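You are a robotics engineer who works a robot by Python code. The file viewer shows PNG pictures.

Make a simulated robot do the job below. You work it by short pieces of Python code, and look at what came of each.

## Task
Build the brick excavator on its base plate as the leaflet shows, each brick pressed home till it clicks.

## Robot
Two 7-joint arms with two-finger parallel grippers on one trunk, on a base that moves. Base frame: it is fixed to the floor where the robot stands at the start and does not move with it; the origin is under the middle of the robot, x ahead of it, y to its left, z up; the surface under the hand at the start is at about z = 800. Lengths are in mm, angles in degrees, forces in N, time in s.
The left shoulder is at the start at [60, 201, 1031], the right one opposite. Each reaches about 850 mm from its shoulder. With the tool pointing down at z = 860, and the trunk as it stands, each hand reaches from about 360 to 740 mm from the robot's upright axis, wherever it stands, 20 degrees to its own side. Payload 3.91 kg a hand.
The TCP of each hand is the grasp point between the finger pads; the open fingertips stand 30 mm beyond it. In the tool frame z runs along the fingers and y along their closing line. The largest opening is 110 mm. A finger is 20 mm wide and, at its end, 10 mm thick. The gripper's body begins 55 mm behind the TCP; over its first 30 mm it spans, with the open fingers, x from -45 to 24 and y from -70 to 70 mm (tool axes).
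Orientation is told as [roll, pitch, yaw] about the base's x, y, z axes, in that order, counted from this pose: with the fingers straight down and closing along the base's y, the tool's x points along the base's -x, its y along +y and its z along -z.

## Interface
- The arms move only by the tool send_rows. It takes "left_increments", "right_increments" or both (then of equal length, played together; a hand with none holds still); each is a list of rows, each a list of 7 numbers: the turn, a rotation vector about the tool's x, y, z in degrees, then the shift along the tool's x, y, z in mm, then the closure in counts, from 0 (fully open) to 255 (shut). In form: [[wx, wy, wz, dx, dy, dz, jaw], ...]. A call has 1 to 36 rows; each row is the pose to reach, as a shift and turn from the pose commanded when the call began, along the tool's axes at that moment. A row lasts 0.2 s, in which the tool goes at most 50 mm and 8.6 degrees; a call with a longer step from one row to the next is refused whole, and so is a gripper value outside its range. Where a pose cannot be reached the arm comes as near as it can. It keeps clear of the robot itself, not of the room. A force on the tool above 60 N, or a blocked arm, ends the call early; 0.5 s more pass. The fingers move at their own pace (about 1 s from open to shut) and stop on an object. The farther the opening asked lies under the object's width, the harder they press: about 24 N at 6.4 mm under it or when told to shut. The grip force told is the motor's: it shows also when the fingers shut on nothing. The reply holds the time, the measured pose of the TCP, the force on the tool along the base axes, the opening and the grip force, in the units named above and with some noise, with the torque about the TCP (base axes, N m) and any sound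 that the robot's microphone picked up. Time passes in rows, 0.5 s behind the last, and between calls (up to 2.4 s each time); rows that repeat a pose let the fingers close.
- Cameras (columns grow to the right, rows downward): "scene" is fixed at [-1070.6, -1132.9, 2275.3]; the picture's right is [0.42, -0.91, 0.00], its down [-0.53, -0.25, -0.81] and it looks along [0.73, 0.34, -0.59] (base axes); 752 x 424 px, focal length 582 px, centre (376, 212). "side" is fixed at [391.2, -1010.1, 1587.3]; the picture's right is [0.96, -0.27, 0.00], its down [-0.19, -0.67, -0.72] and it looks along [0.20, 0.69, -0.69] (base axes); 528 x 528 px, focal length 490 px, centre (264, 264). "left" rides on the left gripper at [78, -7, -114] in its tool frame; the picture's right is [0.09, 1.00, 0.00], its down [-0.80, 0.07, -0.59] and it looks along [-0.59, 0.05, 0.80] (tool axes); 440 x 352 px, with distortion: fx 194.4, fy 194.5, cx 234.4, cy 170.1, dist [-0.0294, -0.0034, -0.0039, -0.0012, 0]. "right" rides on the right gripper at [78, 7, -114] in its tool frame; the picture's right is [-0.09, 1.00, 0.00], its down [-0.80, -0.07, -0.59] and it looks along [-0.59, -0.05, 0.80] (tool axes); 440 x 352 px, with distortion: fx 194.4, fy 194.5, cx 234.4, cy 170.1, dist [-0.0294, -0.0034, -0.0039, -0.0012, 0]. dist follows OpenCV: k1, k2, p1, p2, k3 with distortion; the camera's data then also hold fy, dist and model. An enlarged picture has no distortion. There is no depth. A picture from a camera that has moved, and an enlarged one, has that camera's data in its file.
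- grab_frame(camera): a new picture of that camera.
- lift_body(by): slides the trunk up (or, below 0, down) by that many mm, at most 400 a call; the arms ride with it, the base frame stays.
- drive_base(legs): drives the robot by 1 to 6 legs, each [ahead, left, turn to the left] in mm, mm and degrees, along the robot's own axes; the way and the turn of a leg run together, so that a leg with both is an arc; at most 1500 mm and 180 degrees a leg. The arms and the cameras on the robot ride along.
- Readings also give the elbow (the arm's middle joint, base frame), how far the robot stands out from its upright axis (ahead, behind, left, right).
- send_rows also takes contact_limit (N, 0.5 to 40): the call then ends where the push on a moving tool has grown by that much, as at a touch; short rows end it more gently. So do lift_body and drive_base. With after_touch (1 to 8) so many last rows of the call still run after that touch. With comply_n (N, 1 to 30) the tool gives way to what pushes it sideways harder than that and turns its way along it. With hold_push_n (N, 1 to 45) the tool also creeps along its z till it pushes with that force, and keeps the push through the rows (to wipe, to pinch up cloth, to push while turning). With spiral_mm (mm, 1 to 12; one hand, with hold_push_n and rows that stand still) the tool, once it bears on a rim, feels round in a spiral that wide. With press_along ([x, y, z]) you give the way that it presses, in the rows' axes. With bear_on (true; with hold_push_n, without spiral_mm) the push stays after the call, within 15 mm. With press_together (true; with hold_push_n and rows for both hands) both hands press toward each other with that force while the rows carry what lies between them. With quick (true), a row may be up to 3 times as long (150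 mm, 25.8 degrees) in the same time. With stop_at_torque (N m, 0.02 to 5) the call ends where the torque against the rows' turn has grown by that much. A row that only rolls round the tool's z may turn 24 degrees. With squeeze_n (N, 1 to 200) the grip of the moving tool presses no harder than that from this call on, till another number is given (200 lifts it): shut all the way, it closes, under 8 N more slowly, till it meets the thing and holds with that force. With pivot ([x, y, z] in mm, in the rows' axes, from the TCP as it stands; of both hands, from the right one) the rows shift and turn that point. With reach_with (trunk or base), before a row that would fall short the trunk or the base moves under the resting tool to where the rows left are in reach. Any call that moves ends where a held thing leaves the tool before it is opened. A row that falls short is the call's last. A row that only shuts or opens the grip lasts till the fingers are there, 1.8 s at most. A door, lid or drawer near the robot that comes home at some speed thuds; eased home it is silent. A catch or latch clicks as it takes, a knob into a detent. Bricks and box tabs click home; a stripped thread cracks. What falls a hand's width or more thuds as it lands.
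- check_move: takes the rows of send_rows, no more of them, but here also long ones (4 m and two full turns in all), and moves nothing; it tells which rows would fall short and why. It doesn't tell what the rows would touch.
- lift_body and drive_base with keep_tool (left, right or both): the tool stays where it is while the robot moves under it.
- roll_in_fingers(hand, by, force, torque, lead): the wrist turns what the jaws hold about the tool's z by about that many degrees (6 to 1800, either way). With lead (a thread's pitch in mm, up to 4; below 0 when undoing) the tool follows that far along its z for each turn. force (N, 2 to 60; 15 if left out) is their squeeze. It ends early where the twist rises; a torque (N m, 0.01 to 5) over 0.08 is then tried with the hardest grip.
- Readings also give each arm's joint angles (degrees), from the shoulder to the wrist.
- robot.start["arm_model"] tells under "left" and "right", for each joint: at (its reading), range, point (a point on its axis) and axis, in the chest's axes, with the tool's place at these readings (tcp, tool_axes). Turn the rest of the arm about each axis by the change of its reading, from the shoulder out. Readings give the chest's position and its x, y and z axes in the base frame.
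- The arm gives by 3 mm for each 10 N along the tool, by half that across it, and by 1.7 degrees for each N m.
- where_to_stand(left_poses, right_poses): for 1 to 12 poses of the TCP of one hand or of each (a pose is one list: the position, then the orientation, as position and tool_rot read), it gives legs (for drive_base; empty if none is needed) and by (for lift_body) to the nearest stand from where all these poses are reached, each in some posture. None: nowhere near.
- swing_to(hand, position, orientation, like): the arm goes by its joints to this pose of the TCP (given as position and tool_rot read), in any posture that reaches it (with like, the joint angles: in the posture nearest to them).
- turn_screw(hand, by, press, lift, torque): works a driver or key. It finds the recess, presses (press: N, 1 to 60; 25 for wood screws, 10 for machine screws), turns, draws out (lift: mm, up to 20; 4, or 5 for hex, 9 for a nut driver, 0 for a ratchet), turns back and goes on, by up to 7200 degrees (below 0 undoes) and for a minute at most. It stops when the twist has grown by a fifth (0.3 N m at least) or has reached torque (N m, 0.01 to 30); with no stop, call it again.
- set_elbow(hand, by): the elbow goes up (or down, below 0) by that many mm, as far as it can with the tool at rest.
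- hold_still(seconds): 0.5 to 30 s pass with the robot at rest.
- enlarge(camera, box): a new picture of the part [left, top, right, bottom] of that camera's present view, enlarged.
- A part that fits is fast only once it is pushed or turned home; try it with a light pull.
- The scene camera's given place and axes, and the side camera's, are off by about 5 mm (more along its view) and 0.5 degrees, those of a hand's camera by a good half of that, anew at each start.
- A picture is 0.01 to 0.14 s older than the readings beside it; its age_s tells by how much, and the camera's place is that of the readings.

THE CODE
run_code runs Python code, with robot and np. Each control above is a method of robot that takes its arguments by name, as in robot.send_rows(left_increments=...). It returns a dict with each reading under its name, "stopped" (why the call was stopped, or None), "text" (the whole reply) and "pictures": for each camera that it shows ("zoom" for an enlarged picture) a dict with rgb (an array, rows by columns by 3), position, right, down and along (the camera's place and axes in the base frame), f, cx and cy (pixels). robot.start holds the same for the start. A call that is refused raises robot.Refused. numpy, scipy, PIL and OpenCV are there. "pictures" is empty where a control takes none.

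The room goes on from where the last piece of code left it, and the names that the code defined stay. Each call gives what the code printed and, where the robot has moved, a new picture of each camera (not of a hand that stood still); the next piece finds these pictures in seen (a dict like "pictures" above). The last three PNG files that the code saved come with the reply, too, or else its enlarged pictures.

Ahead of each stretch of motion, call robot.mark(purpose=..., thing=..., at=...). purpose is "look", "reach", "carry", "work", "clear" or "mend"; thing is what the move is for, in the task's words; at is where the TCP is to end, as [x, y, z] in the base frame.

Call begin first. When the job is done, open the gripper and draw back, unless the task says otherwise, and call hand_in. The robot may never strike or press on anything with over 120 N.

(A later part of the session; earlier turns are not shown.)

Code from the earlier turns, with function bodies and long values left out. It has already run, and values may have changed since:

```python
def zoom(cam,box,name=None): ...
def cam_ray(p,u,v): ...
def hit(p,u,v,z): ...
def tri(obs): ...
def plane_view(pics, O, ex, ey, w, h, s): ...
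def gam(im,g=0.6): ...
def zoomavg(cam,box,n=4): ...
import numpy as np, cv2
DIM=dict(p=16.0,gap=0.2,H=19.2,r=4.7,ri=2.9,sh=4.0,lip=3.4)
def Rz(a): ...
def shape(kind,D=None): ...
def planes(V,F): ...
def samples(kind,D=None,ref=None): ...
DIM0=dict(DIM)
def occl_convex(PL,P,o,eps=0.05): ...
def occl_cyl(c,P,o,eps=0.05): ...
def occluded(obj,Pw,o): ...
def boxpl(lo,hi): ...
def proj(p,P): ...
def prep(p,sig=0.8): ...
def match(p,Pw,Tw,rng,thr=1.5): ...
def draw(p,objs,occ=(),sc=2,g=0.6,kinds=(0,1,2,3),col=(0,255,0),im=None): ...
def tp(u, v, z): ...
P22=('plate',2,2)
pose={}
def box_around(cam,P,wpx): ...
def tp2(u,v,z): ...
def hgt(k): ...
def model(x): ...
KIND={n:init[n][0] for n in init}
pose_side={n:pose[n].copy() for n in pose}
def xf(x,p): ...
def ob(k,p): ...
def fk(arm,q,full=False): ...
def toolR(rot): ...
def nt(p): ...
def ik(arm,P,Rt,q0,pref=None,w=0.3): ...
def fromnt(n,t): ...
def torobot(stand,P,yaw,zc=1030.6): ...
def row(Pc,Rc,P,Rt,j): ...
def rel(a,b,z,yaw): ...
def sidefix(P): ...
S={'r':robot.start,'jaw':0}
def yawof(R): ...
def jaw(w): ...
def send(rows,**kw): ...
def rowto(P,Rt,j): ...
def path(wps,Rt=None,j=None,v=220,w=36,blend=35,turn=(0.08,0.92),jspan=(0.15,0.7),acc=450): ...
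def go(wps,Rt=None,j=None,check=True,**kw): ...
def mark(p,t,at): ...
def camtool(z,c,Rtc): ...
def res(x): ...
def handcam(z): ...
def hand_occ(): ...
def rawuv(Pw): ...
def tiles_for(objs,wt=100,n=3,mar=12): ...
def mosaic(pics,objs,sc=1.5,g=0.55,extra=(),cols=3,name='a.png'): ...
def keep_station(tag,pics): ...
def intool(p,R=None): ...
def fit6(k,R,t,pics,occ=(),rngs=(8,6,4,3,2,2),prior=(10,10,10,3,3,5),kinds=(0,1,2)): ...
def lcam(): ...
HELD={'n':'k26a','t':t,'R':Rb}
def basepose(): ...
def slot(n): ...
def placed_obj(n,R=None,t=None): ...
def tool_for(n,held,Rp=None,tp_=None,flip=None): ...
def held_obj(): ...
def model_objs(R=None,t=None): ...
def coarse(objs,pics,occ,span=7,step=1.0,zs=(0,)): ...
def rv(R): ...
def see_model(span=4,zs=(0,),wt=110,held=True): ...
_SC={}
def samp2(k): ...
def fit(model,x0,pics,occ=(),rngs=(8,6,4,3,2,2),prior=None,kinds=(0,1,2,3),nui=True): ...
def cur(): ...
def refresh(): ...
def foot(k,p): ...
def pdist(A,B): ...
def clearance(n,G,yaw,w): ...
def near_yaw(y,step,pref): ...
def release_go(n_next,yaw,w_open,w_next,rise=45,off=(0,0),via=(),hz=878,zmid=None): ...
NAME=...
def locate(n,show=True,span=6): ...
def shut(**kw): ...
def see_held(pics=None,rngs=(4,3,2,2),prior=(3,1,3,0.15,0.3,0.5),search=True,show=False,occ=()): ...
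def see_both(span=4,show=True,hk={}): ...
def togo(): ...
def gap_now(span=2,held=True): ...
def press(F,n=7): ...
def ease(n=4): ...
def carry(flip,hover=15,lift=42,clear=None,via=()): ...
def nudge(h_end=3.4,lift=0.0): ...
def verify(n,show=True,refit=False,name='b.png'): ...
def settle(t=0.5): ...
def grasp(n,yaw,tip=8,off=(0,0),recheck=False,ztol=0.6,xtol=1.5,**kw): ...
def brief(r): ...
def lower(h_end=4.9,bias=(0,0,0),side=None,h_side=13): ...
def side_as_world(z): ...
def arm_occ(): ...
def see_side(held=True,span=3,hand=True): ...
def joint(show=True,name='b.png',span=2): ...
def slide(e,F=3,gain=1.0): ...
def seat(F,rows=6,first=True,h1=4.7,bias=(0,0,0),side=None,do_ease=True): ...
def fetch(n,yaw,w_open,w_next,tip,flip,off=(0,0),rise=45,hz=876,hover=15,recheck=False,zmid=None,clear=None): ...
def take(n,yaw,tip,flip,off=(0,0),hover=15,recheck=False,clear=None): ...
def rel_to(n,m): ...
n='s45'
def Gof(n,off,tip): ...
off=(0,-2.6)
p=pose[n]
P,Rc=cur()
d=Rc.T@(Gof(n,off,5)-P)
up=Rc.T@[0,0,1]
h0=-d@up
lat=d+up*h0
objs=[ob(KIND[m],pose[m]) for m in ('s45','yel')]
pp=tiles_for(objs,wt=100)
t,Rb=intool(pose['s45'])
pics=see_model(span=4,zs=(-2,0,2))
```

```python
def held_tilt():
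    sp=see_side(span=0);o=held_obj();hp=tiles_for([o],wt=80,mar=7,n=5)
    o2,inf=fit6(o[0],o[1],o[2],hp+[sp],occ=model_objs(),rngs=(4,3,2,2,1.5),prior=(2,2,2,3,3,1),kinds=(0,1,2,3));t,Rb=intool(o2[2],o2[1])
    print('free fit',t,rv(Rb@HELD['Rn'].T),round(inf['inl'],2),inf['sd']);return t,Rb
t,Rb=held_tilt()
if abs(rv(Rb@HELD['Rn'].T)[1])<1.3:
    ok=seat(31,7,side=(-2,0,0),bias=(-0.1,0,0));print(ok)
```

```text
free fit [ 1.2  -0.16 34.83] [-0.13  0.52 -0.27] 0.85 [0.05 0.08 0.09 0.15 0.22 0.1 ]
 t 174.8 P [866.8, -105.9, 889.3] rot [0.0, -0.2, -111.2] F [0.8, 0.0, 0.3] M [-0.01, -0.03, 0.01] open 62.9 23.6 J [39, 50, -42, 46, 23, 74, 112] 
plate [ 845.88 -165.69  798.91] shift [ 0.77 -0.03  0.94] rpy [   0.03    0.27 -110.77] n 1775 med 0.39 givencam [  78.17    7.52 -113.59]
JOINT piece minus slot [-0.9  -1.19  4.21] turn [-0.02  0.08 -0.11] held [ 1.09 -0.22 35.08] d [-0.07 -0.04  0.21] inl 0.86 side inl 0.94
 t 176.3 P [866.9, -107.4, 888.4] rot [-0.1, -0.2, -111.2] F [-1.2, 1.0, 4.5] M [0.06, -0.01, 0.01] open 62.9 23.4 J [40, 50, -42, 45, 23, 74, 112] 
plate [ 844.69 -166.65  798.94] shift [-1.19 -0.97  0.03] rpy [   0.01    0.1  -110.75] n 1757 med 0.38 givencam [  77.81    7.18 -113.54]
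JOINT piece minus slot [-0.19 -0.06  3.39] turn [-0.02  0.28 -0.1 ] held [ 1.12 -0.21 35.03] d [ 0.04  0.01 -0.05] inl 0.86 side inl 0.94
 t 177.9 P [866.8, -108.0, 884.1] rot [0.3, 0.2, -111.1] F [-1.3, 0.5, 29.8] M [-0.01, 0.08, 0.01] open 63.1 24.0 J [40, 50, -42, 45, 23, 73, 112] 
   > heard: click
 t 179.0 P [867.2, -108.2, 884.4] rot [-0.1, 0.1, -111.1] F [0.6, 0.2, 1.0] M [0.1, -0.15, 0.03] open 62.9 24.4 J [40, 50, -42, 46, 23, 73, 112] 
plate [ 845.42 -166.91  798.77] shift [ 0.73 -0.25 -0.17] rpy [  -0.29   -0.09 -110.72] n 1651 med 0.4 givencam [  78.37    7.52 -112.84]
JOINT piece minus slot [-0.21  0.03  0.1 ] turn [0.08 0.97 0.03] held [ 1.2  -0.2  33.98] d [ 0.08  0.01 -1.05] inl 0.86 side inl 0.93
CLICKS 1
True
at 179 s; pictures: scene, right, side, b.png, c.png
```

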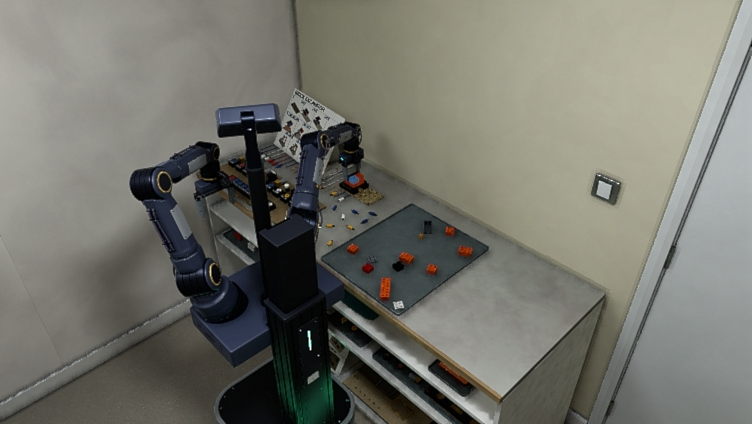

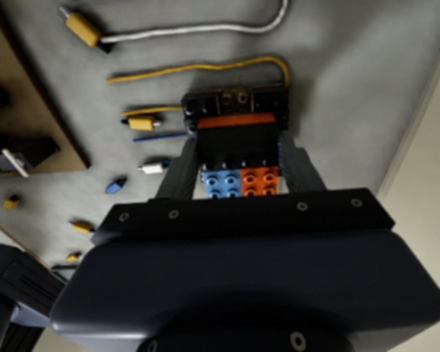

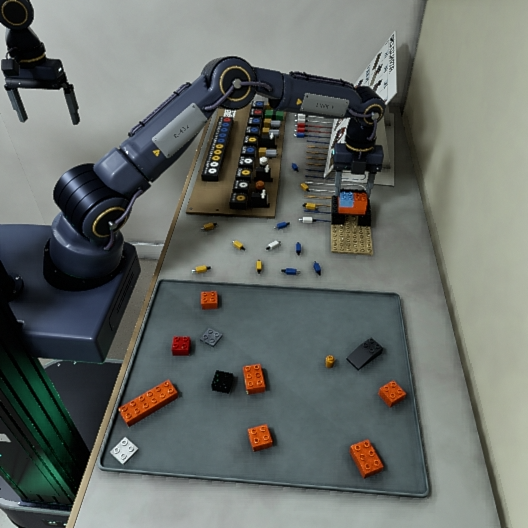

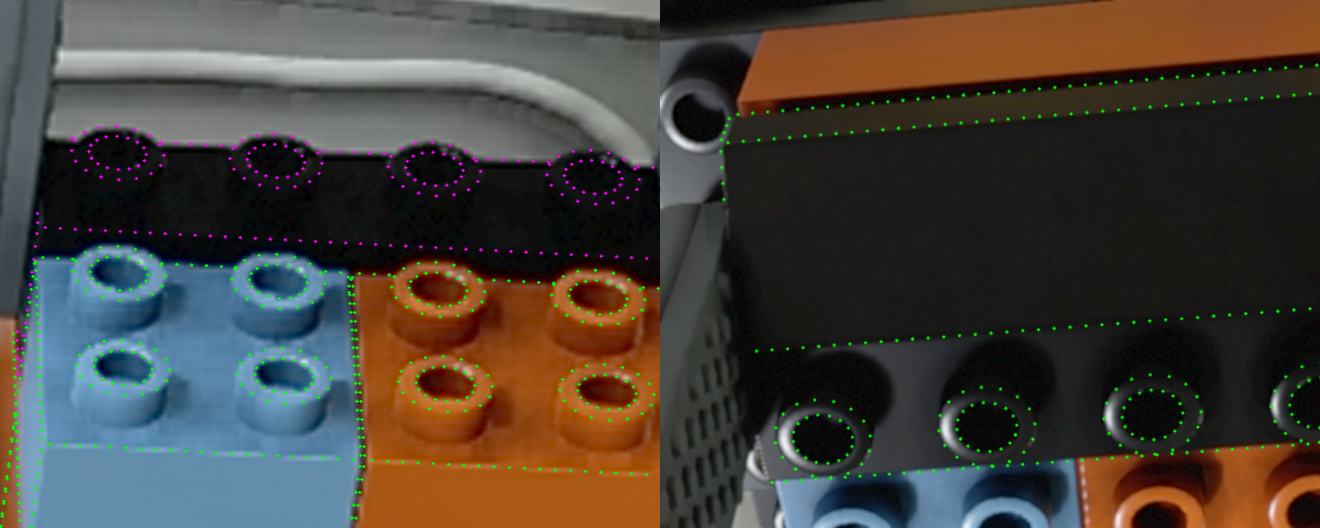

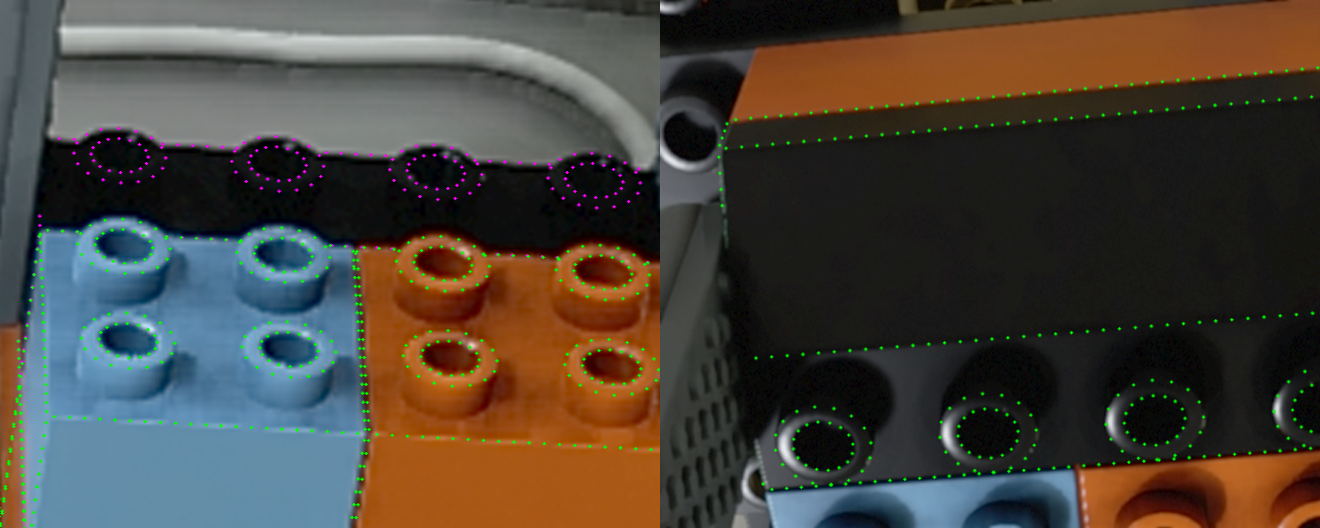

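```python
n='white';release_go(n,pose[n][3]+90,76,33,rise=42,hz=868);settle();inf=locate(n);print(intool(pose[n])[0])
```

```text
t 180.0 P [867.1, -108.4, 884.2] rot [-0.3, -0.1, -111.2] F [-0.8, -1.2, 0.5] M [-0.02, 0.03, 0.0] open 76.2 0.1 J [40, 50, -42, 46, 23, 74, 112] 
 t 187.5 P [266.2, -597.2, 872.2] rot [-0.3, 0.3, 36.6] F [-0.4, 0.8, 0.3] M [0.02, 0.03, 0.01] open 33.2 0.1 J [128, 35, -48, 107, 55, 59, -173] 
white at [ 267.71 -596.    802.46  -53.23] moved [1.23 1.38 0.46 0.02] n 220 med 0.14 inl 0.97 nui [-0.03 -0.01 -0.17 -0.08]
[-2.62  0.75 70.45]
at 188 s; pictures: scene, right, side, a.png
```

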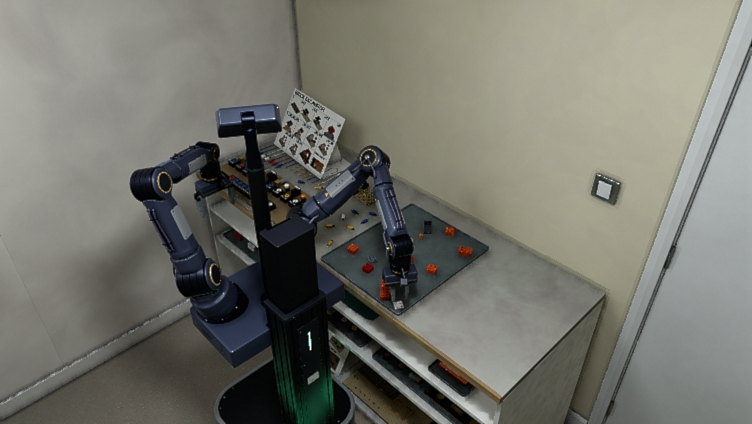

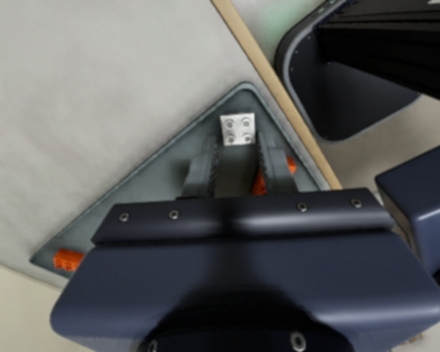

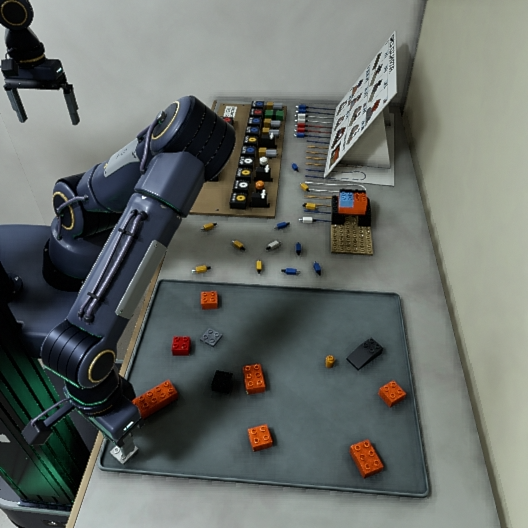

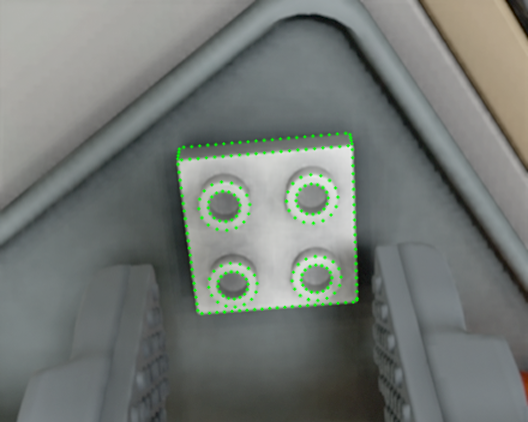

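```python
P,Rc=cur();G=Gof('white',(0,0),8.5)
for yw in (pose['white'][3]+90,pose['white'][3]):
    rows=path([np.r_[G[:2],(P[2]+G[2])/2+5],G],toolR([0,0,yw]),blend=12,v=90,turn=(0,0.55),acc=200)
    print(round(yw),len(rows),robot.check_move(right_increments=[q[:6]+[int(q[6])] for q in rows])['text'])
print(S['r']['text'])
pp=tiles_for([ob(P22,pose['white'])],wt=100,mar=14)[0]
```

```text
37 5 right hand would fall short: row 5 (row 5: joint 1, 7 at its end (1 is at the shoulder); short by 4.0 mm and 1.0 degrees; another posture of the arm reaches the last pose; with reach_with the robot looks for a place from which the rows are in reach)
-53 27 every row is in reach
clock: 188.0
left_position: [201.8, 83.9, 1082.0]
left_tool_rot: [0.0, 0.0, 68.3]
left_ft_force: [-0.5, 0.4, -0.4]
left_mean force: [0.26, 0.0, -0.53]
left_moment: [-0.04, 0.0, 0.0]
left_opening: 110.0
left_grip_force: 0.0
left_joint angles: [-42.3, 19.9, 9.8, 99.7, -15.9, 77.4, 57.8]
left_elbow: [-96.5, 29.6, 1356.0]
right_position: [266.2, -597.0, 872.3]
right_tool_rot: [-0.3, 0.3, 36.6]
right_ft_force: [-0.5, -0.7, 0.4]
right_mean force: [0.09, 0.01, -0.08]
right_moment: [-0.06, 0.01, 0.01]
right_opening: 33.2
right_grip_force: 0.2
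right_joint angles: [128.3, 34.6, -47.5, 107.0, 55.3, 58.5, -172.5]
right_elbow: [455.7, -409.9, 1240.3]
trunk travel left (down, up): [-475.0, 115.0]
robot x, y, heading: [72.9, -191.8, 68.4]
stands out: [359.0, 391.0, 304.0, 518.0]
chest position: [71.7, -195.6, 1030.5]
chest axes: [[0.3689, 0.9294, 0.0001], [-0.9294, 0.3689, 0.001], [0.0008, -0.0005, 1.0]]
stops so far: 1
at 188 s; pictures: scene, side, 1577_zoom.png, 1578_zoom.png, 1579_zoom.png
```

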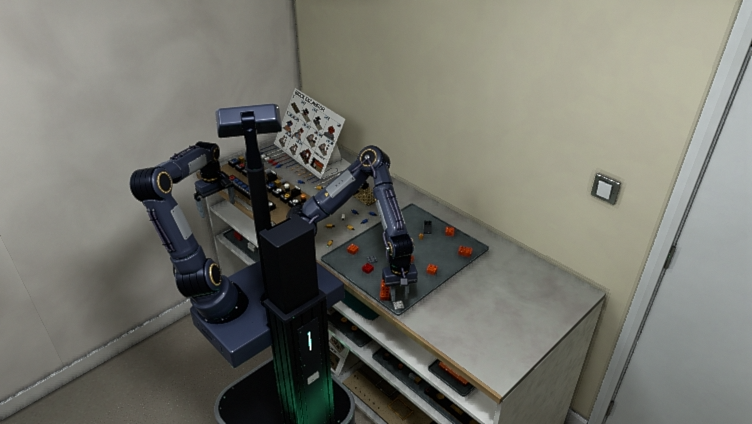

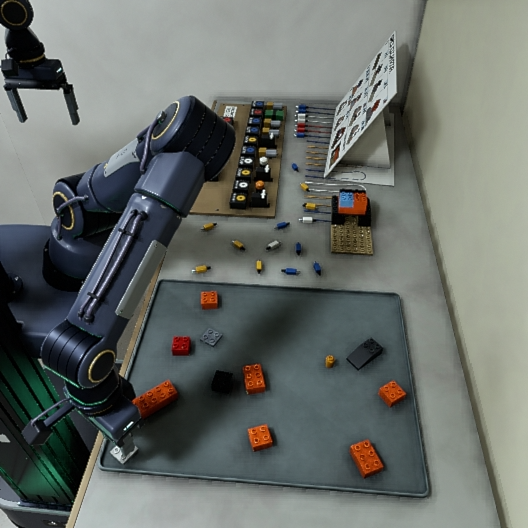

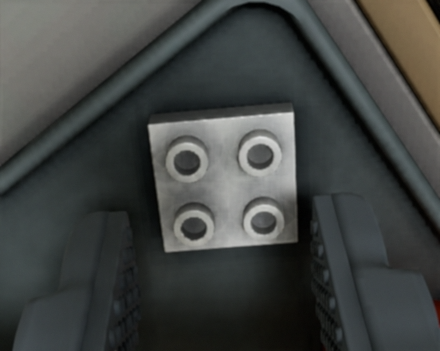

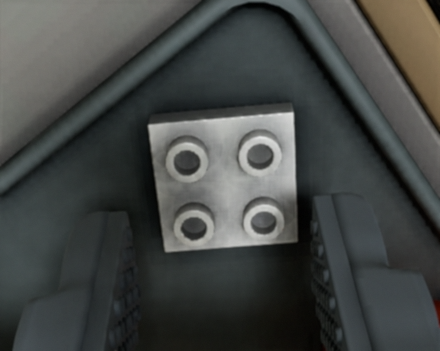

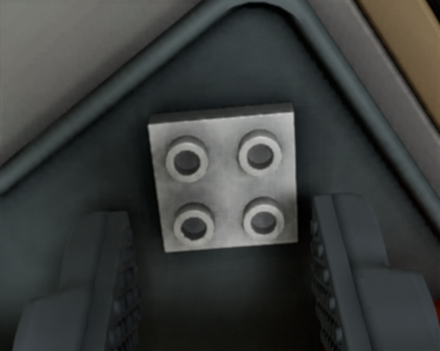

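```python
p=pose['white']
def inpiece(P): return (Rz(p[3]).T@(P-p[:3]))[:2]
L=[inpiece(hit(pp,u,v,p[2])) for u,v in ((0,197),(215,27),(300,35),(420,205))];print(L)
Lt=[inpiece(hit(pp,u,v,p[2]+8)) for u,v in ((0,183),(205,18),(312,28),(432,200))];print(Lt)
def linedist(q,a,b):
    d=(b-a)/np.linalg.norm(b-a);nrm=np.array([-d[1],d[0]]);nrm*=np.sign(nrm@(-a));return (q-a)@nrm
for w in (30,33):
  for LL in (L,Lt):
    cs=[np.array([x,s*(w/2+10.2)]) for x in (-10,10) for s in (1,-1)]
    print(w,[round(min(linedist(c,LL[0],LL[1]),linedist(c,LL[2],LL[3])),1) for c in cs])
```

```text
[array([53.82,  1.15]), array([ -0.3 , -33.13]), array([-18.03, -29.94]), array([-45.47,  11.86])]
[array([50.51, -5.82]), array([  1.37, -37.16]), array([-19.87, -33.35]), array([-46.33,   6.77])]
30 [np.float64(37.0), np.float64(9.3), np.float64(43.8), np.float64(1.2)]
30 [np.float64(40.5), np.float64(12.7), np.float64(47.9), np.float64(5.4)]
33 [np.float64(37.8), np.float64(8.5), np.float64(45.0), np.float64(-0.1)]
33 [np.float64(41.3), np.float64(11.9), np.float64(49.2), np.float64(4.2)]
at 188 s; pictures: none, as the robot has not moved
```

```python
n='white';mark('reach',NAME[n],Gof(n,(0,0),7))
send(path([Gof(n,(0,0),16)],toolR([0,0,pose[n][3]]),jaw(29.5),turn=(0,0.95),w=42,jspan=(0.1,0.5)));settle();locate(n,show=False,span=5)
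P,Rc=cur();d=Rc.T@(Gof(n,(0,0),3)-P);w=rv(Rc.T@toolR([0,0,pose[n][3]]));print(d,w,intool(pose[n])[0])
up=Rc.T@[0,0,1];h0=-d@up;lat=d+up*h0
r=send([np.r_[w*f,lat*f-up*(h0-h),S['jaw']] for f,h in ((0.7,h0-0.5),(1,h0-2),(1,8.5),(1,6.5),(1,5),(1,3.5),(1,2),(1,0.5),(1,-1))],contact_limit=3)
settle();locate(n,span=2);print(intool(pose[n])[0])
```

```text
t 191.2 P [267.3, -595.3, 848.4] rot [0.0, 0.5, -53.4] F [-0.6, 0.3, -0.5] M [0.0, 0.0, -0.02] open 30.3 0.0 J [119, 45, -60, 108, 68, 66, -89] 
white at [ 266.29 -596.27  803.3   -53.21] moved [-1.42 -0.27  0.84  0.02] n 202 med 0.24 inl 0.97 nui [-0.   -0.04 -0.09 -0.01]
[ 0.77 -0.79 12.  ] [ 0.03 -0.51 -0.06] [ 0.48 -0.8  45.  ]
 t 193.7 P [266.1, -596.1, 839.4] rot [-0.2, 0.2, -53.2] F [0.2, -0.4, -0.3] M [0.02, 0.02, 0.02] open 30.3 0.0 J [120, 46, -59, 108, 69, 65, -90] STOP stopped in row 7 (right hand): the force on the tool changed by as much as was asked; the commanded pose now lies on the row's line, as far along as the tool got
white at [ 266.99 -596.87  801.98  -53.14] moved [ 0.7  -0.6  -1.32  0.08] n 180 med 0.2 inl 0.93 nui [ 0.   -0.03 -0.07  0.04]
[-0.64  0.34 37.77]
at 194 s; pictures: scene, right, side, a.png
```

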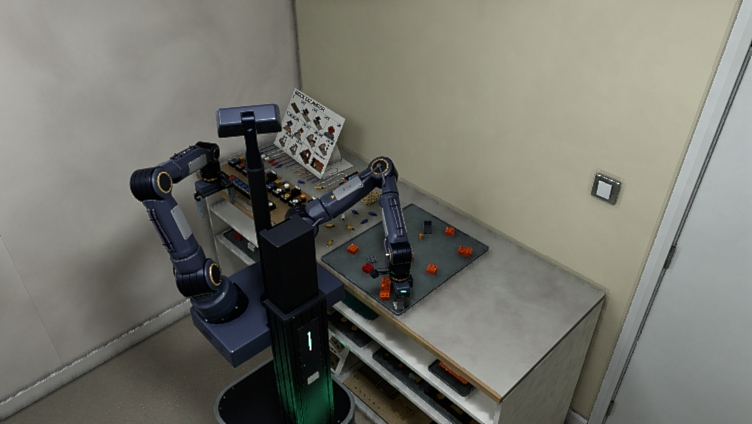

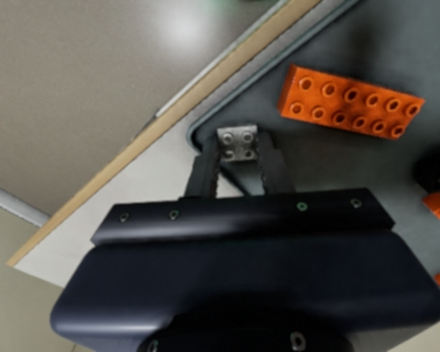

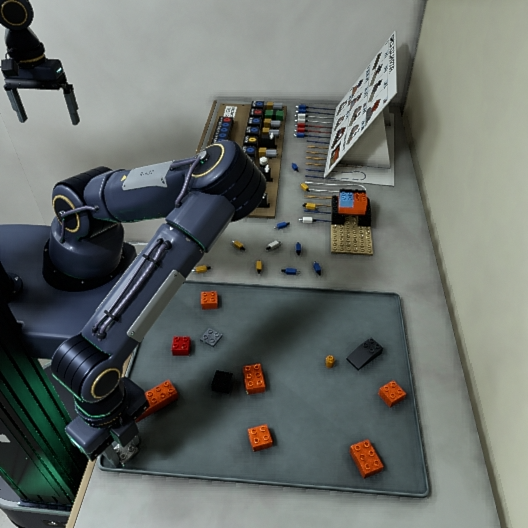

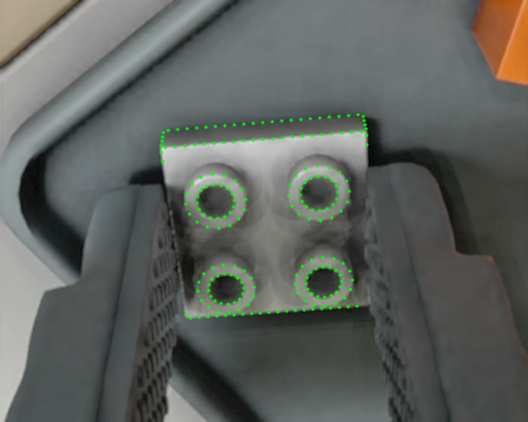

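```python
HELD.clear();HELD['n']='white';t,Rb=intool(pose['white']);HELD.update(t=t,R=Rb,Rn=np.round(Rb));shut()
hp=see_held(show=True,prior=(3,1,3,2,2,1))
```

```text
t 194.7 P [265.6, -596.3, 842.2] rot [-0.3, -0.1, -53.1] F [-1.1, -0.9, 1.2] M [0.01, -0.05, -0.04] open 24.7 24.1 J [120, 46, -59, 108, 69, 64, -91] 
held [-1.54 -0.12 39.14] shift [-0.9  -0.12  1.37] tilt [-0.07 -0.03 -0.26] n 165 med 0.23 inl 0.92 nui [-0.01 -0.03 -0.07  0.13]
at 195 s; pictures: scene, right, side, b.png
```

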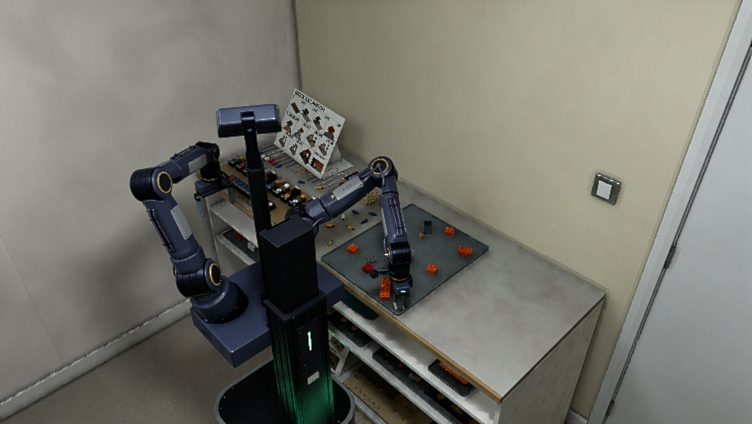

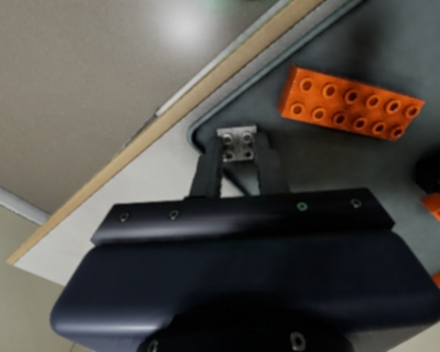

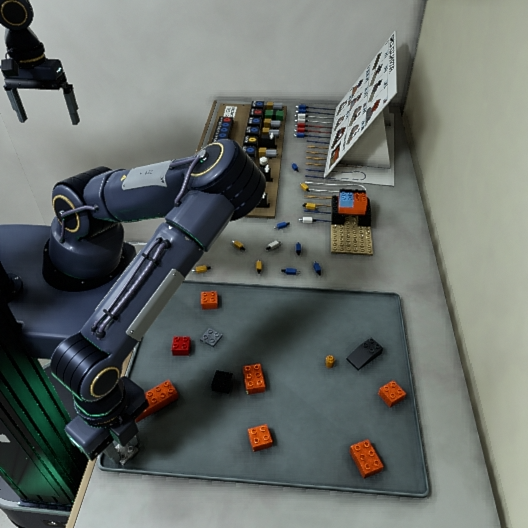

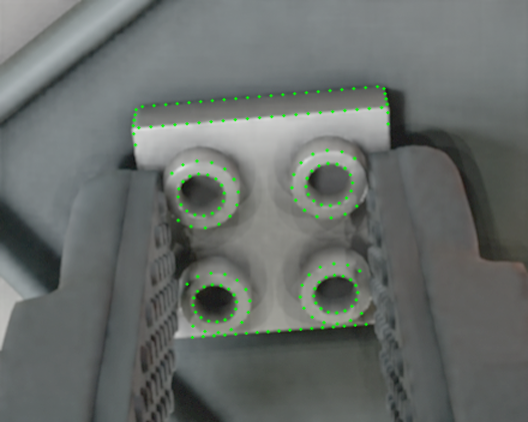

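```python
carry(-21,hover=15);settle();see_held(prior=(3,1,3,0.5,1.5,1));pics=see_model(span=4,zs=(-2,0,2));joint(span=0);togo()
```

```text
t 199.4 P [842.6, -130.4, 925.4] rot [0.1, -0.2, -21.1] F [-1.0, 0.3, 0.6] M [0.01, 0.0, 0.03] open 25.0 24.2 J [26, 56, -84, 56, 57, 84, 5] 
held [-1.91 -0.14 39.41] shift [-0.37 -0.01  0.27] tilt [-0.09 -0.2  -0.28] n 157 med 0.28 inl 0.92 nui [-0.02 -0.03  0.26 -0.12]
plate [ 845.8  -166.54  799.34] shift [0.38 0.37 0.57] rpy [  -0.13    0.01 -110.94] n 4634 med 0.3 givencam [  78.01    7.15 -113.13]
plate [ 845.79 -166.55  799.35] shift [-0.   -0.    0.01] rpy [  -0.14    0.02 -110.94] n 4593 med 0.3 givencam [  78.01    7.15 -113.13]
JOINT piece minus slot [-0.82  0.89 17.14] turn [0.27 0.25 0.17] held [-1.08 -0.1  38.16] d [ 0.83  0.04 -1.25] inl 0.86 side inl 0.94
to go [ 0.82 -0.7  17.13] [0.25 0.27 0.17]
at 200 s; pictures: scene, right, side, b.png
```

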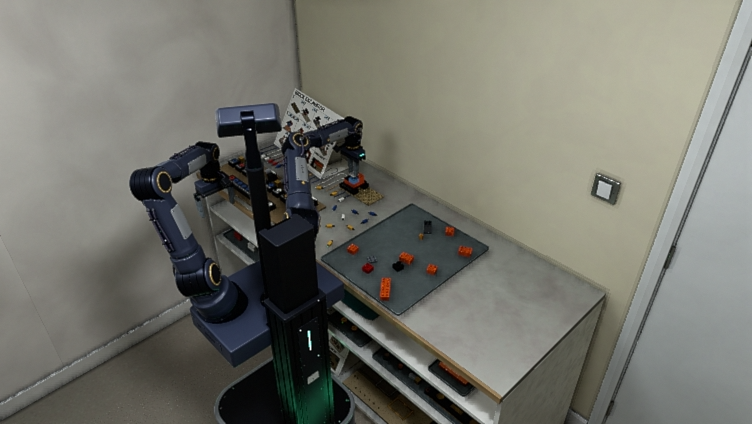

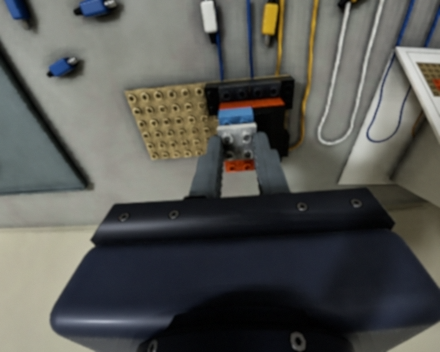

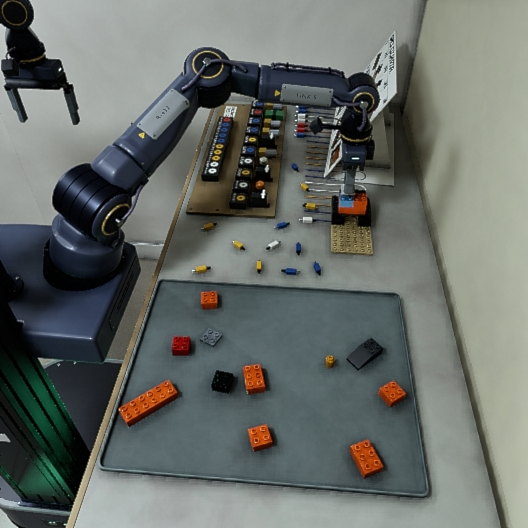

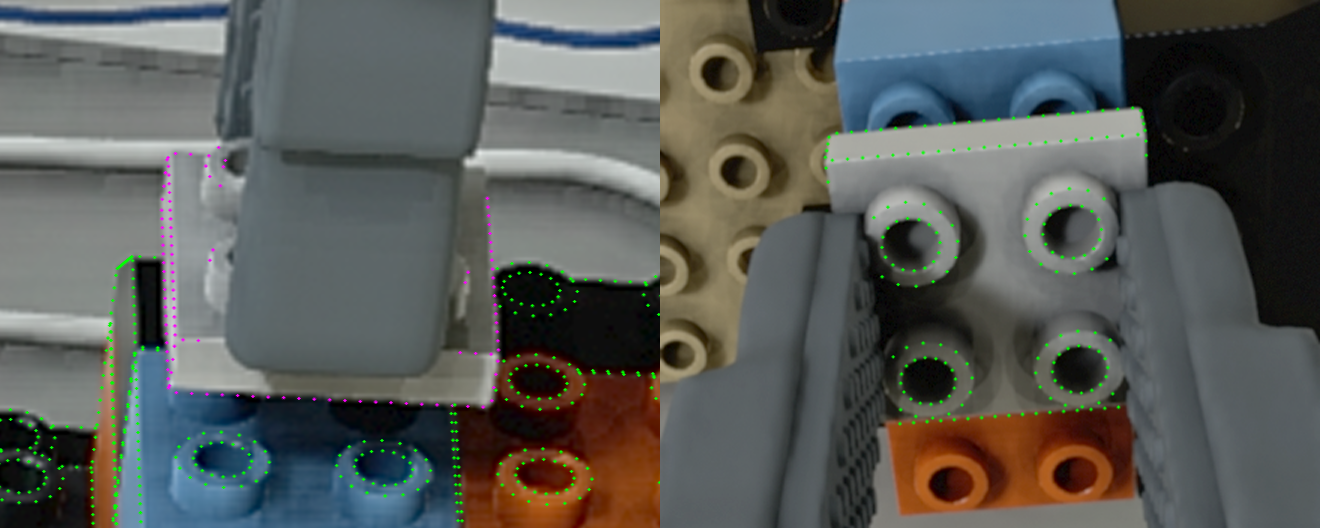

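```python
ok=seat(20);print(ok,S['r']['right_elbow'])
```

```text
t 201.3 P [841.4, -130.1, 911.6] rot [-0.3, 0.2, -21.1] F [0.1, -0.5, 0.5] M [0.03, 0.0, 0.0] open 25.0 23.8 J [26, 58, -85, 56, 58, 84, 4] 
plate [ 845.79 -166.95  799.21] shift [-0.01 -0.41 -0.13] rpy [  -0.1     0.02 -110.88] n 4039 med 0.32 givencam [  78.6     6.68 -113.78]
JOINT piece minus slot [-0.55 -0.71  4.54] turn [-0.34 -0.15  0.14] held [-1.07 -0.09 38.11] d [ 0.01  0.01 -0.05] inl 0.88 side inl 0.95
 t 202.8 P [841.9, -130.3, 911.0] rot [-0.3, 0.2, -21.1] F [-1.6, -0.5, 4.2] M [-0.01, 0.03, -0.01] open 25.0 24.1 J [27, 58, -85, 56, 58, 83, 4] 
plate [ 846.23 -166.92  799.26] shift [0.45 0.03 0.05] rpy [  -0.13    0.05 -110.89] n 4010 med 0.31 givencam [  77.63    6.42 -112.93]
JOINT piece minus slot [-0.17  0.05  2.99] turn [-0.5  -0.14  0.05] held [-0.99 -0.08 38.  ] d [ 0.08  0.   -0.12] inl 0.88 side inl 0.94
 t 204.2 P [841.5, -131.9, 906.6] rot [-0.1, -0.2, -21.0] F [-2.0, 0.0, 19.8] M [-0.01, 0.07, -0.02] open 25.0 24.1 J [27, 58, -84, 56, 58, 83, 4] 
   > heard: click
 t 205.2 P [841.7, -132.3, 906.7] rot [-0.3, 0.0, -21.1] F [0.1, 0.6, 0.8] M [-0.02, -0.12, 0.02] open 25.0 24.2 J [27, 58, -84, 57, 58, 83, 4] 
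plate [ 846.02 -167.85  799.09] shift [-0.21 -0.93 -0.17] rpy [  -0.1    -0.04 -110.85] n 3882 med 0.31 givencam [  78.13    7.38 -113.97]
JOINT piece minus slot [-0.17  0.1  -0.07] turn [-0.34 -0.04  0.11] held [-1.08 -0.09 37.96] d [-0.08 -0.   -0.04] inl 0.93 side inl 0.95
CLICKS 1
True [543.8, -41.0, 1151.4]
at 205 s; pictures: scene, right, side, b.png, c.png
```

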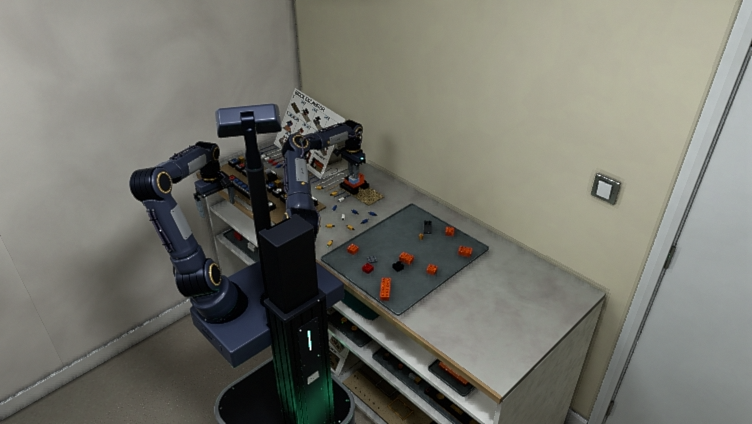

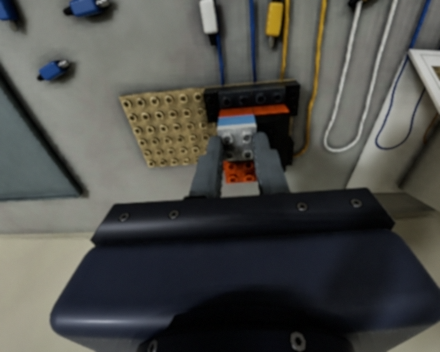

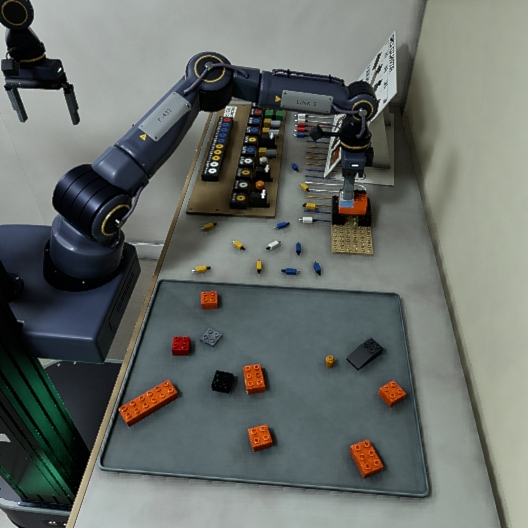

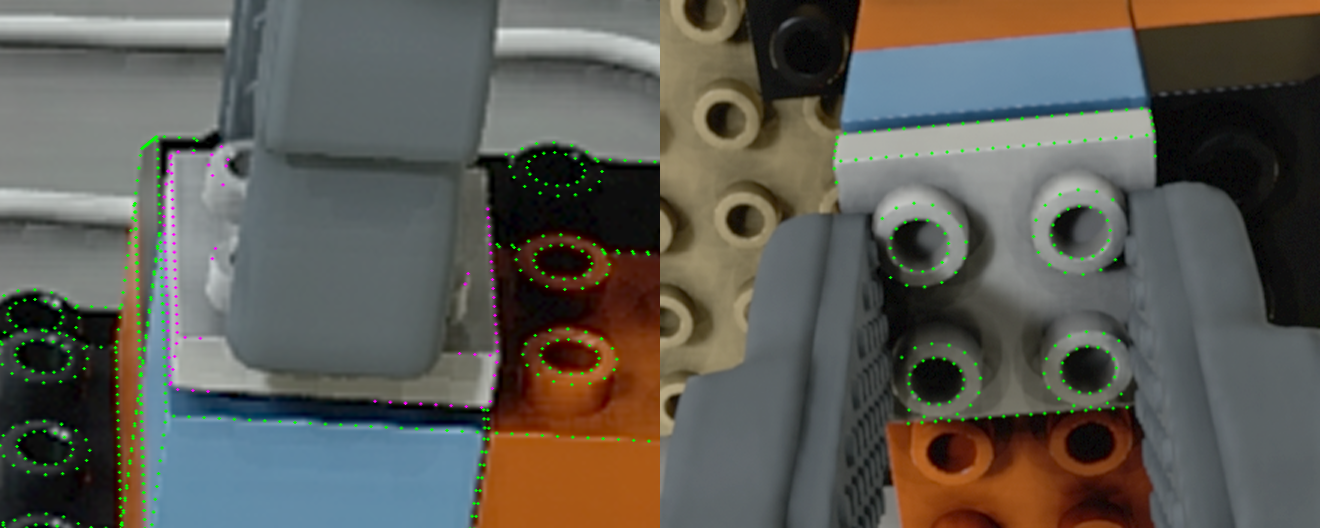

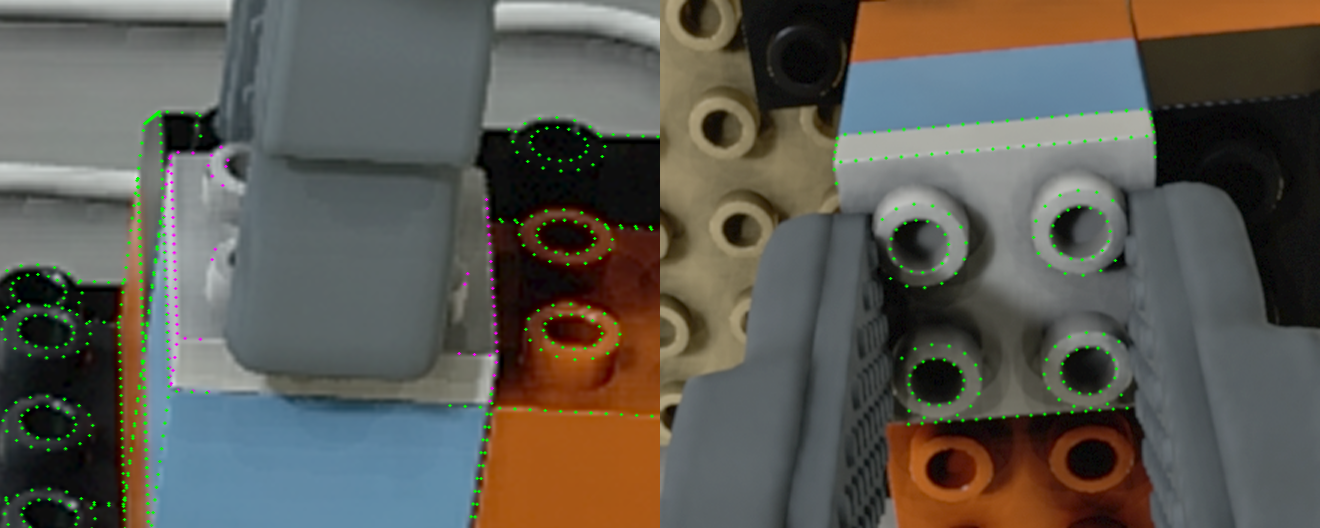

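```python
if fetch('o23a',pose['o23a'][3]+90,36,60,9,-21,rise=38,hover=19):
    ok=seat(20,side=(0,1.5,0));print(ok,S['r']['right_elbow'])
```

```text
t 206.2 P [841.8, -132.3, 906.5] rot [-0.4, 0.1, -21.1] F [-0.2, 0.0, 0.0] M [-0.03, 0.05, -0.01] open 35.7 0.0 J [27, 58, -84, 56, 58, 83, 4] 
 t 209.8 P [501.2, -526.9, 874.9] rot [-0.1, -0.2, -5.7] F [0.1, -0.5, -0.6] M [-0.02, 0.01, -0.02] open 59.4 0.1 J [74, 32, -71, 107, 55, 59, -93] 
o23a at [ 502.87 -526.27  801.63  -95.31] moved [ 0.5   1.73 -0.37  0.11] n 317 med 0.15 inl 0.98 nui [-0.   -0.02 -0.12 -0.04]
 t 211.6 P [501.1, -527.5, 841.2] rot [0.0, -0.1, -5.3] F [0.9, 0.0, 0.5] M [0.0, 0.04, 0.02] open 59.4 0.1 J [77, 36, -66, 108, 60, 56, -96] 
 t 212.9 P [502.6, -528.5, 842.2] rot [-0.1, 0.1, -5.2] F [0.3, 0.7, -0.8] M [0.01, 0.01, 0.0] open 46.6 24.7 J [77, 36, -66, 107, 60, 56, -96] 
 t 217.4 P [871.4, -151.5, 927.4] rot [0.1, 0.2, -20.8] F [-0.1, -1.0, 0.5] M [0.01, 0.0, -0.01] open 46.6 24.2 J [35, 57, -80, 45, 57, 87, 7] 
held [-1.05 -0.09 40.15] shift [-1.05 -0.09  1.15] tilt [-0.03  0.05 -0.07] n 277 med 0.21 inl 0.92 nui [ 0.   -0.01  0.08  0.28]
plate [ 847.16 -167.34  798.87] shift [ 1.14  0.51 -0.22] rpy [  -0.19   -0.1  -110.97] n 4657 med 0.33 givencam [  78.58    7.72 -113.05]
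plate [ 847.18 -167.35  798.85] shift [ 0.02 -0.01 -0.02] rpy [  -0.18   -0.1  -110.97] n 4706 med 0.32 givencam [  78.58    7.72 -113.05]
JOINT piece minus slot [ 0.01  0.74 18.08] turn [-0.03  0.23  0.35] held [-0.97 -0.1  39.96] d [ 0.08 -0.01 -0.19] inl 0.91 side inl 0.95
to go [ 0.76  0.11 18.08] [ 0.23 -0.03  0.35]
 t 219.5 P [868.8, -151.0, 913.6] rot [0.0, 0.4, -21.1] F [0.0, 0.4, 0.0] M [0.0, 0.02, -0.02] open 46.6 23.9 J [35, 58, -80, 46, 57, 86, 7] 
plate [ 845.26 -167.31  799.14] shift [-1.92  0.04  0.29] rpy [  -0.2    -0.15 -110.88] n 6255 med 0.3 givencam [  78.36    6.99 -113.64]
JOINT piece minus slot [0.34 0.52 4.79] turn [ 0.    0.22 -0.13] held [-1.07 -0.09 40.09] d [-0.11  0.01  0.13] inl 0.91 side inl 0.94
 t 221.1 P [868.8, -150.9, 912.1] rot [0.0, 0.3, -21.1] F [-0.7, -0.7, 2.3] M [0.0, -0.01, 0.02] open 46.6 24.4 J [35, 58, -80, 46, 57, 85, 7] 
plate [ 845.22 -166.96  798.72] shift [-0.04  0.34 -0.42] rpy [  -0.22   -0.18 -111.08] n 6091 med 0.29 givencam [  78.81    7.69 -113.14]
JOINT piece minus slot [-0.08  0.17  2.85] turn [0.05 0.31 0.16] held [-1.12 -0.08 40.22] d [-0.05  0.01  0.13] inl 0.9 side inl 0.95
 t 222.5 P [868.8, -150.5, 909.2] rot [0.2, 0.1, -21.0] F [-1.6, -0.5, 20.4] M [0.05, 0.14, -0.02] open 46.6 24.0 J [35, 58, -79, 46, 57, 85, 7] 
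   > heard: click
 t 223.5 P [869.5, -151.6, 908.8] rot [0.2, 0.2, -21.0] F [-0.9, -0.8, 0.5] M [0.01, -0.05, -0.03] open 46.6 24.0 J [35, 58, -79, 46, 57, 85, 7] 
plate [ 846.23 -167.55  798.44] shift [ 1.01 -0.59 -0.27] rpy [  -0.29   -0.05 -111.06] n 5829 med 0.29 givencam [  78.4     7.86 -112.95]
JOINT piece minus slot [-0.1   0.22 -0.48] turn [0.19 0.34 0.18] held [-1.14 -0.08 40.23] d [-0.02  0.    0.02] inl 0.9 side inl 0.94
CLICKS 1
True [566.5, -74.2, 1144.8]
at 224 s; pictures: scene, right, side, b.png, c.png
```

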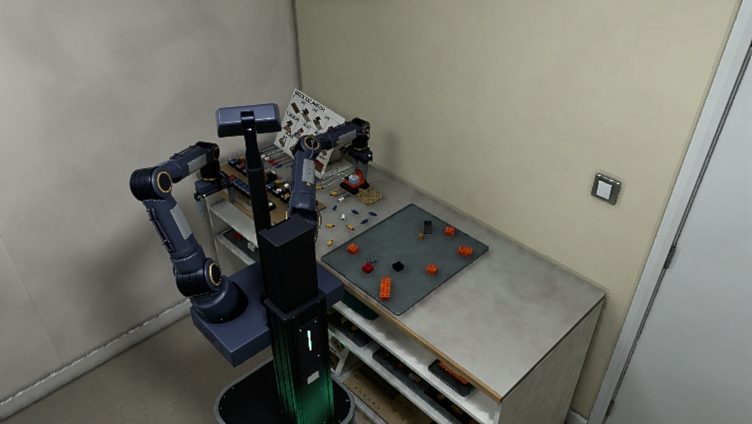

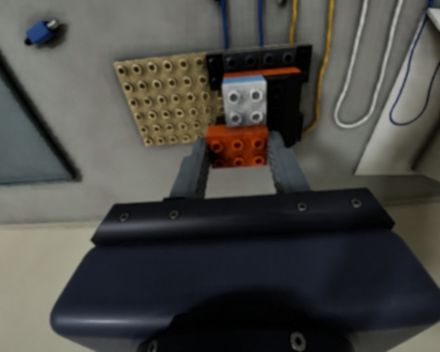

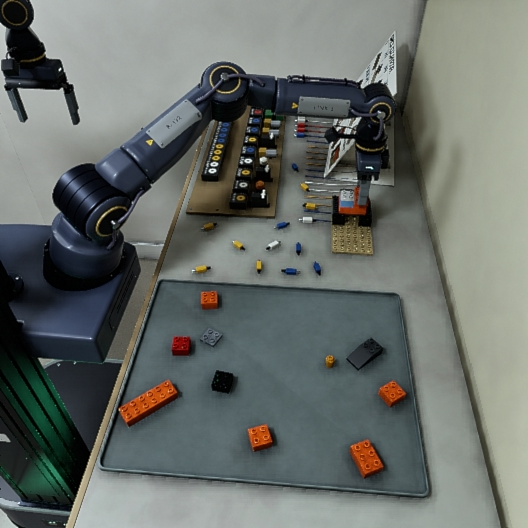

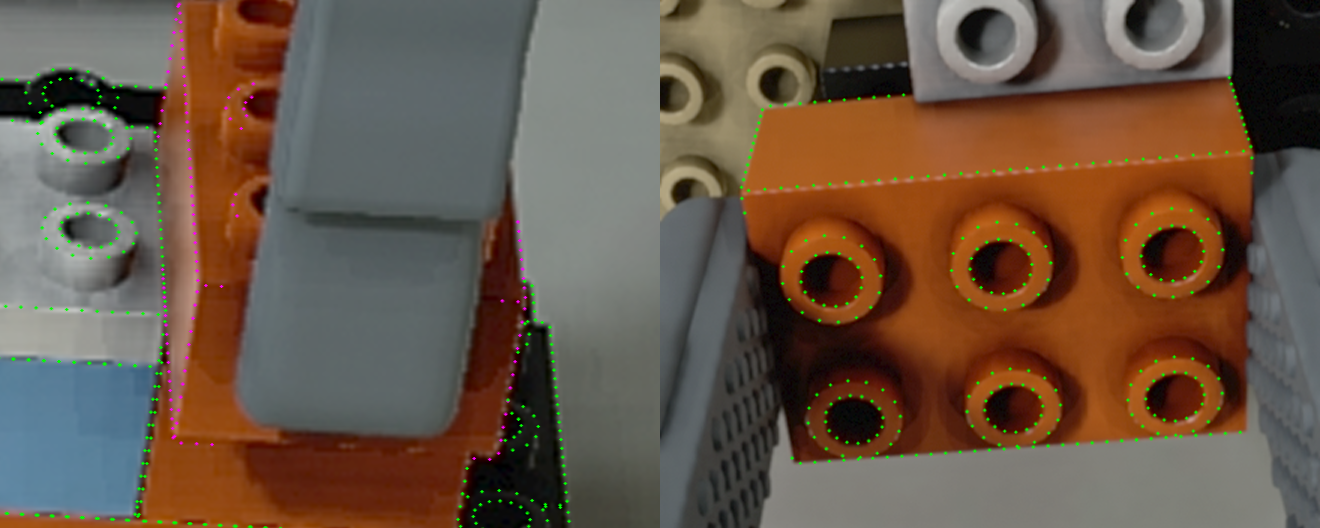

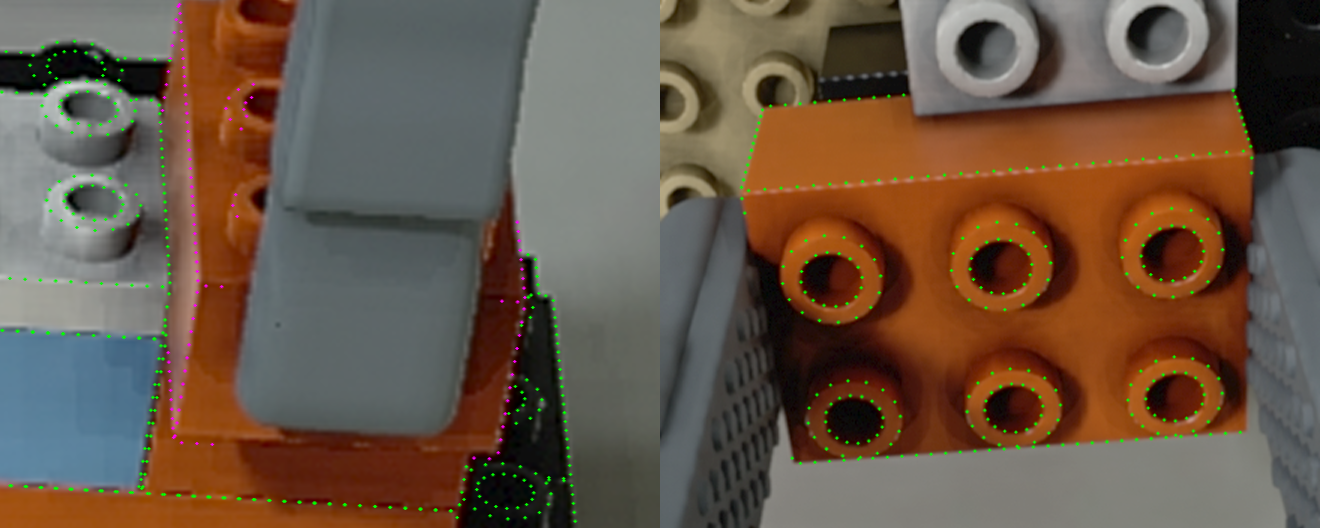

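```python
ok=fetch('s25',pose['s25'][3],58,44,9,-111,rise=40,hover=15,clear=878)
mosaic(tiles_for(model_objs(),wt=130,n=1),model_objs(),extra=[held_obj()],sc=1.0)
```

```text
t 224.3 P [867.9, -151.1, 909.0] rot [0.1, 0.2, -21.0] F [0.6, 0.4, -0.1] M [0.04, 0.02, 0.01] open 57.6 0.0 J [35, 58, -79, 47, 57, 85, 7] 
 t 228.1 P [716.6, -530.8, 877.5] rot [-0.1, 0.4, 20.4] F [0.6, 0.6, -0.6] M [0.02, -0.02, 0.02] open 43.5 0.0 J [74, 46, -65, 67, 54, 74, -84] 
s25 at [ 718.95 -530.09  802.71   21.63] moved [0.39 0.25 0.71 0.65] n 463 med 0.21 inl 0.95 nui [ 0.02 -0.01  0.33 -0.15]
 t 229.9 P [718.1, -529.1, 843.3] rot [0.0, 0.0, 21.9] F [-0.8, 1.1, 0.6] M [0.0, 0.01, -0.01] open 43.5 0.1 J [74, 50, -63, 68, 57, 71, -87] 
 t 231.1 P [717.9, -529.2, 843.3] rot [-0.3, -0.2, 21.9] F [0.7, 0.4, 0.9] M [-0.03, 0.02, 0.02] open 30.5 24.5 J [74, 50, -63, 68, 57, 70, -87] 
 t 238.2 P [845.2, -217.9, 859.0] rot [0.2, 0.3, -111.0] F [0.7, 0.3, 0.4] M [0.04, 0.01, -0.01] open 30.5 24.3 J [36, 63, -86, 60, 67, 80, 82] 
held [ 0.27 -0.13 41.14] shift [ 0.27 -0.13  2.14] tilt [ 0.03  0.19 -0.25] n 229 med 0.37 inl 0.85 nui [-0.06  0.08  0.14  0.19]
plate [ 845.82 -167.47  798.73] shift [-0.41  0.08  0.28] rpy [  -0.09    0.14 -111.18] n 1973 med 0.41 givencam [  78.03    6.97 -113.34]
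plate [ 845.83 -167.47  798.74] shift [ 0.   -0.    0.01] rpy [  -0.08    0.14 -111.18] n 1952 med 0.41 givencam [  78.03    6.97 -113.34]
JOINT piece minus slot [-1.3   1.67 13.62] turn [0.21 0.42 0.45] held [ 0.63 -0.11 40.36] d [ 0.36  0.02 -0.77] inl 0.89 side inl 0.95
to go [-1.01 -1.58 13.61] [ 0.21 -0.42  0.45]
at 239 s; pictures: scene, right, side, b.png, a.png
```

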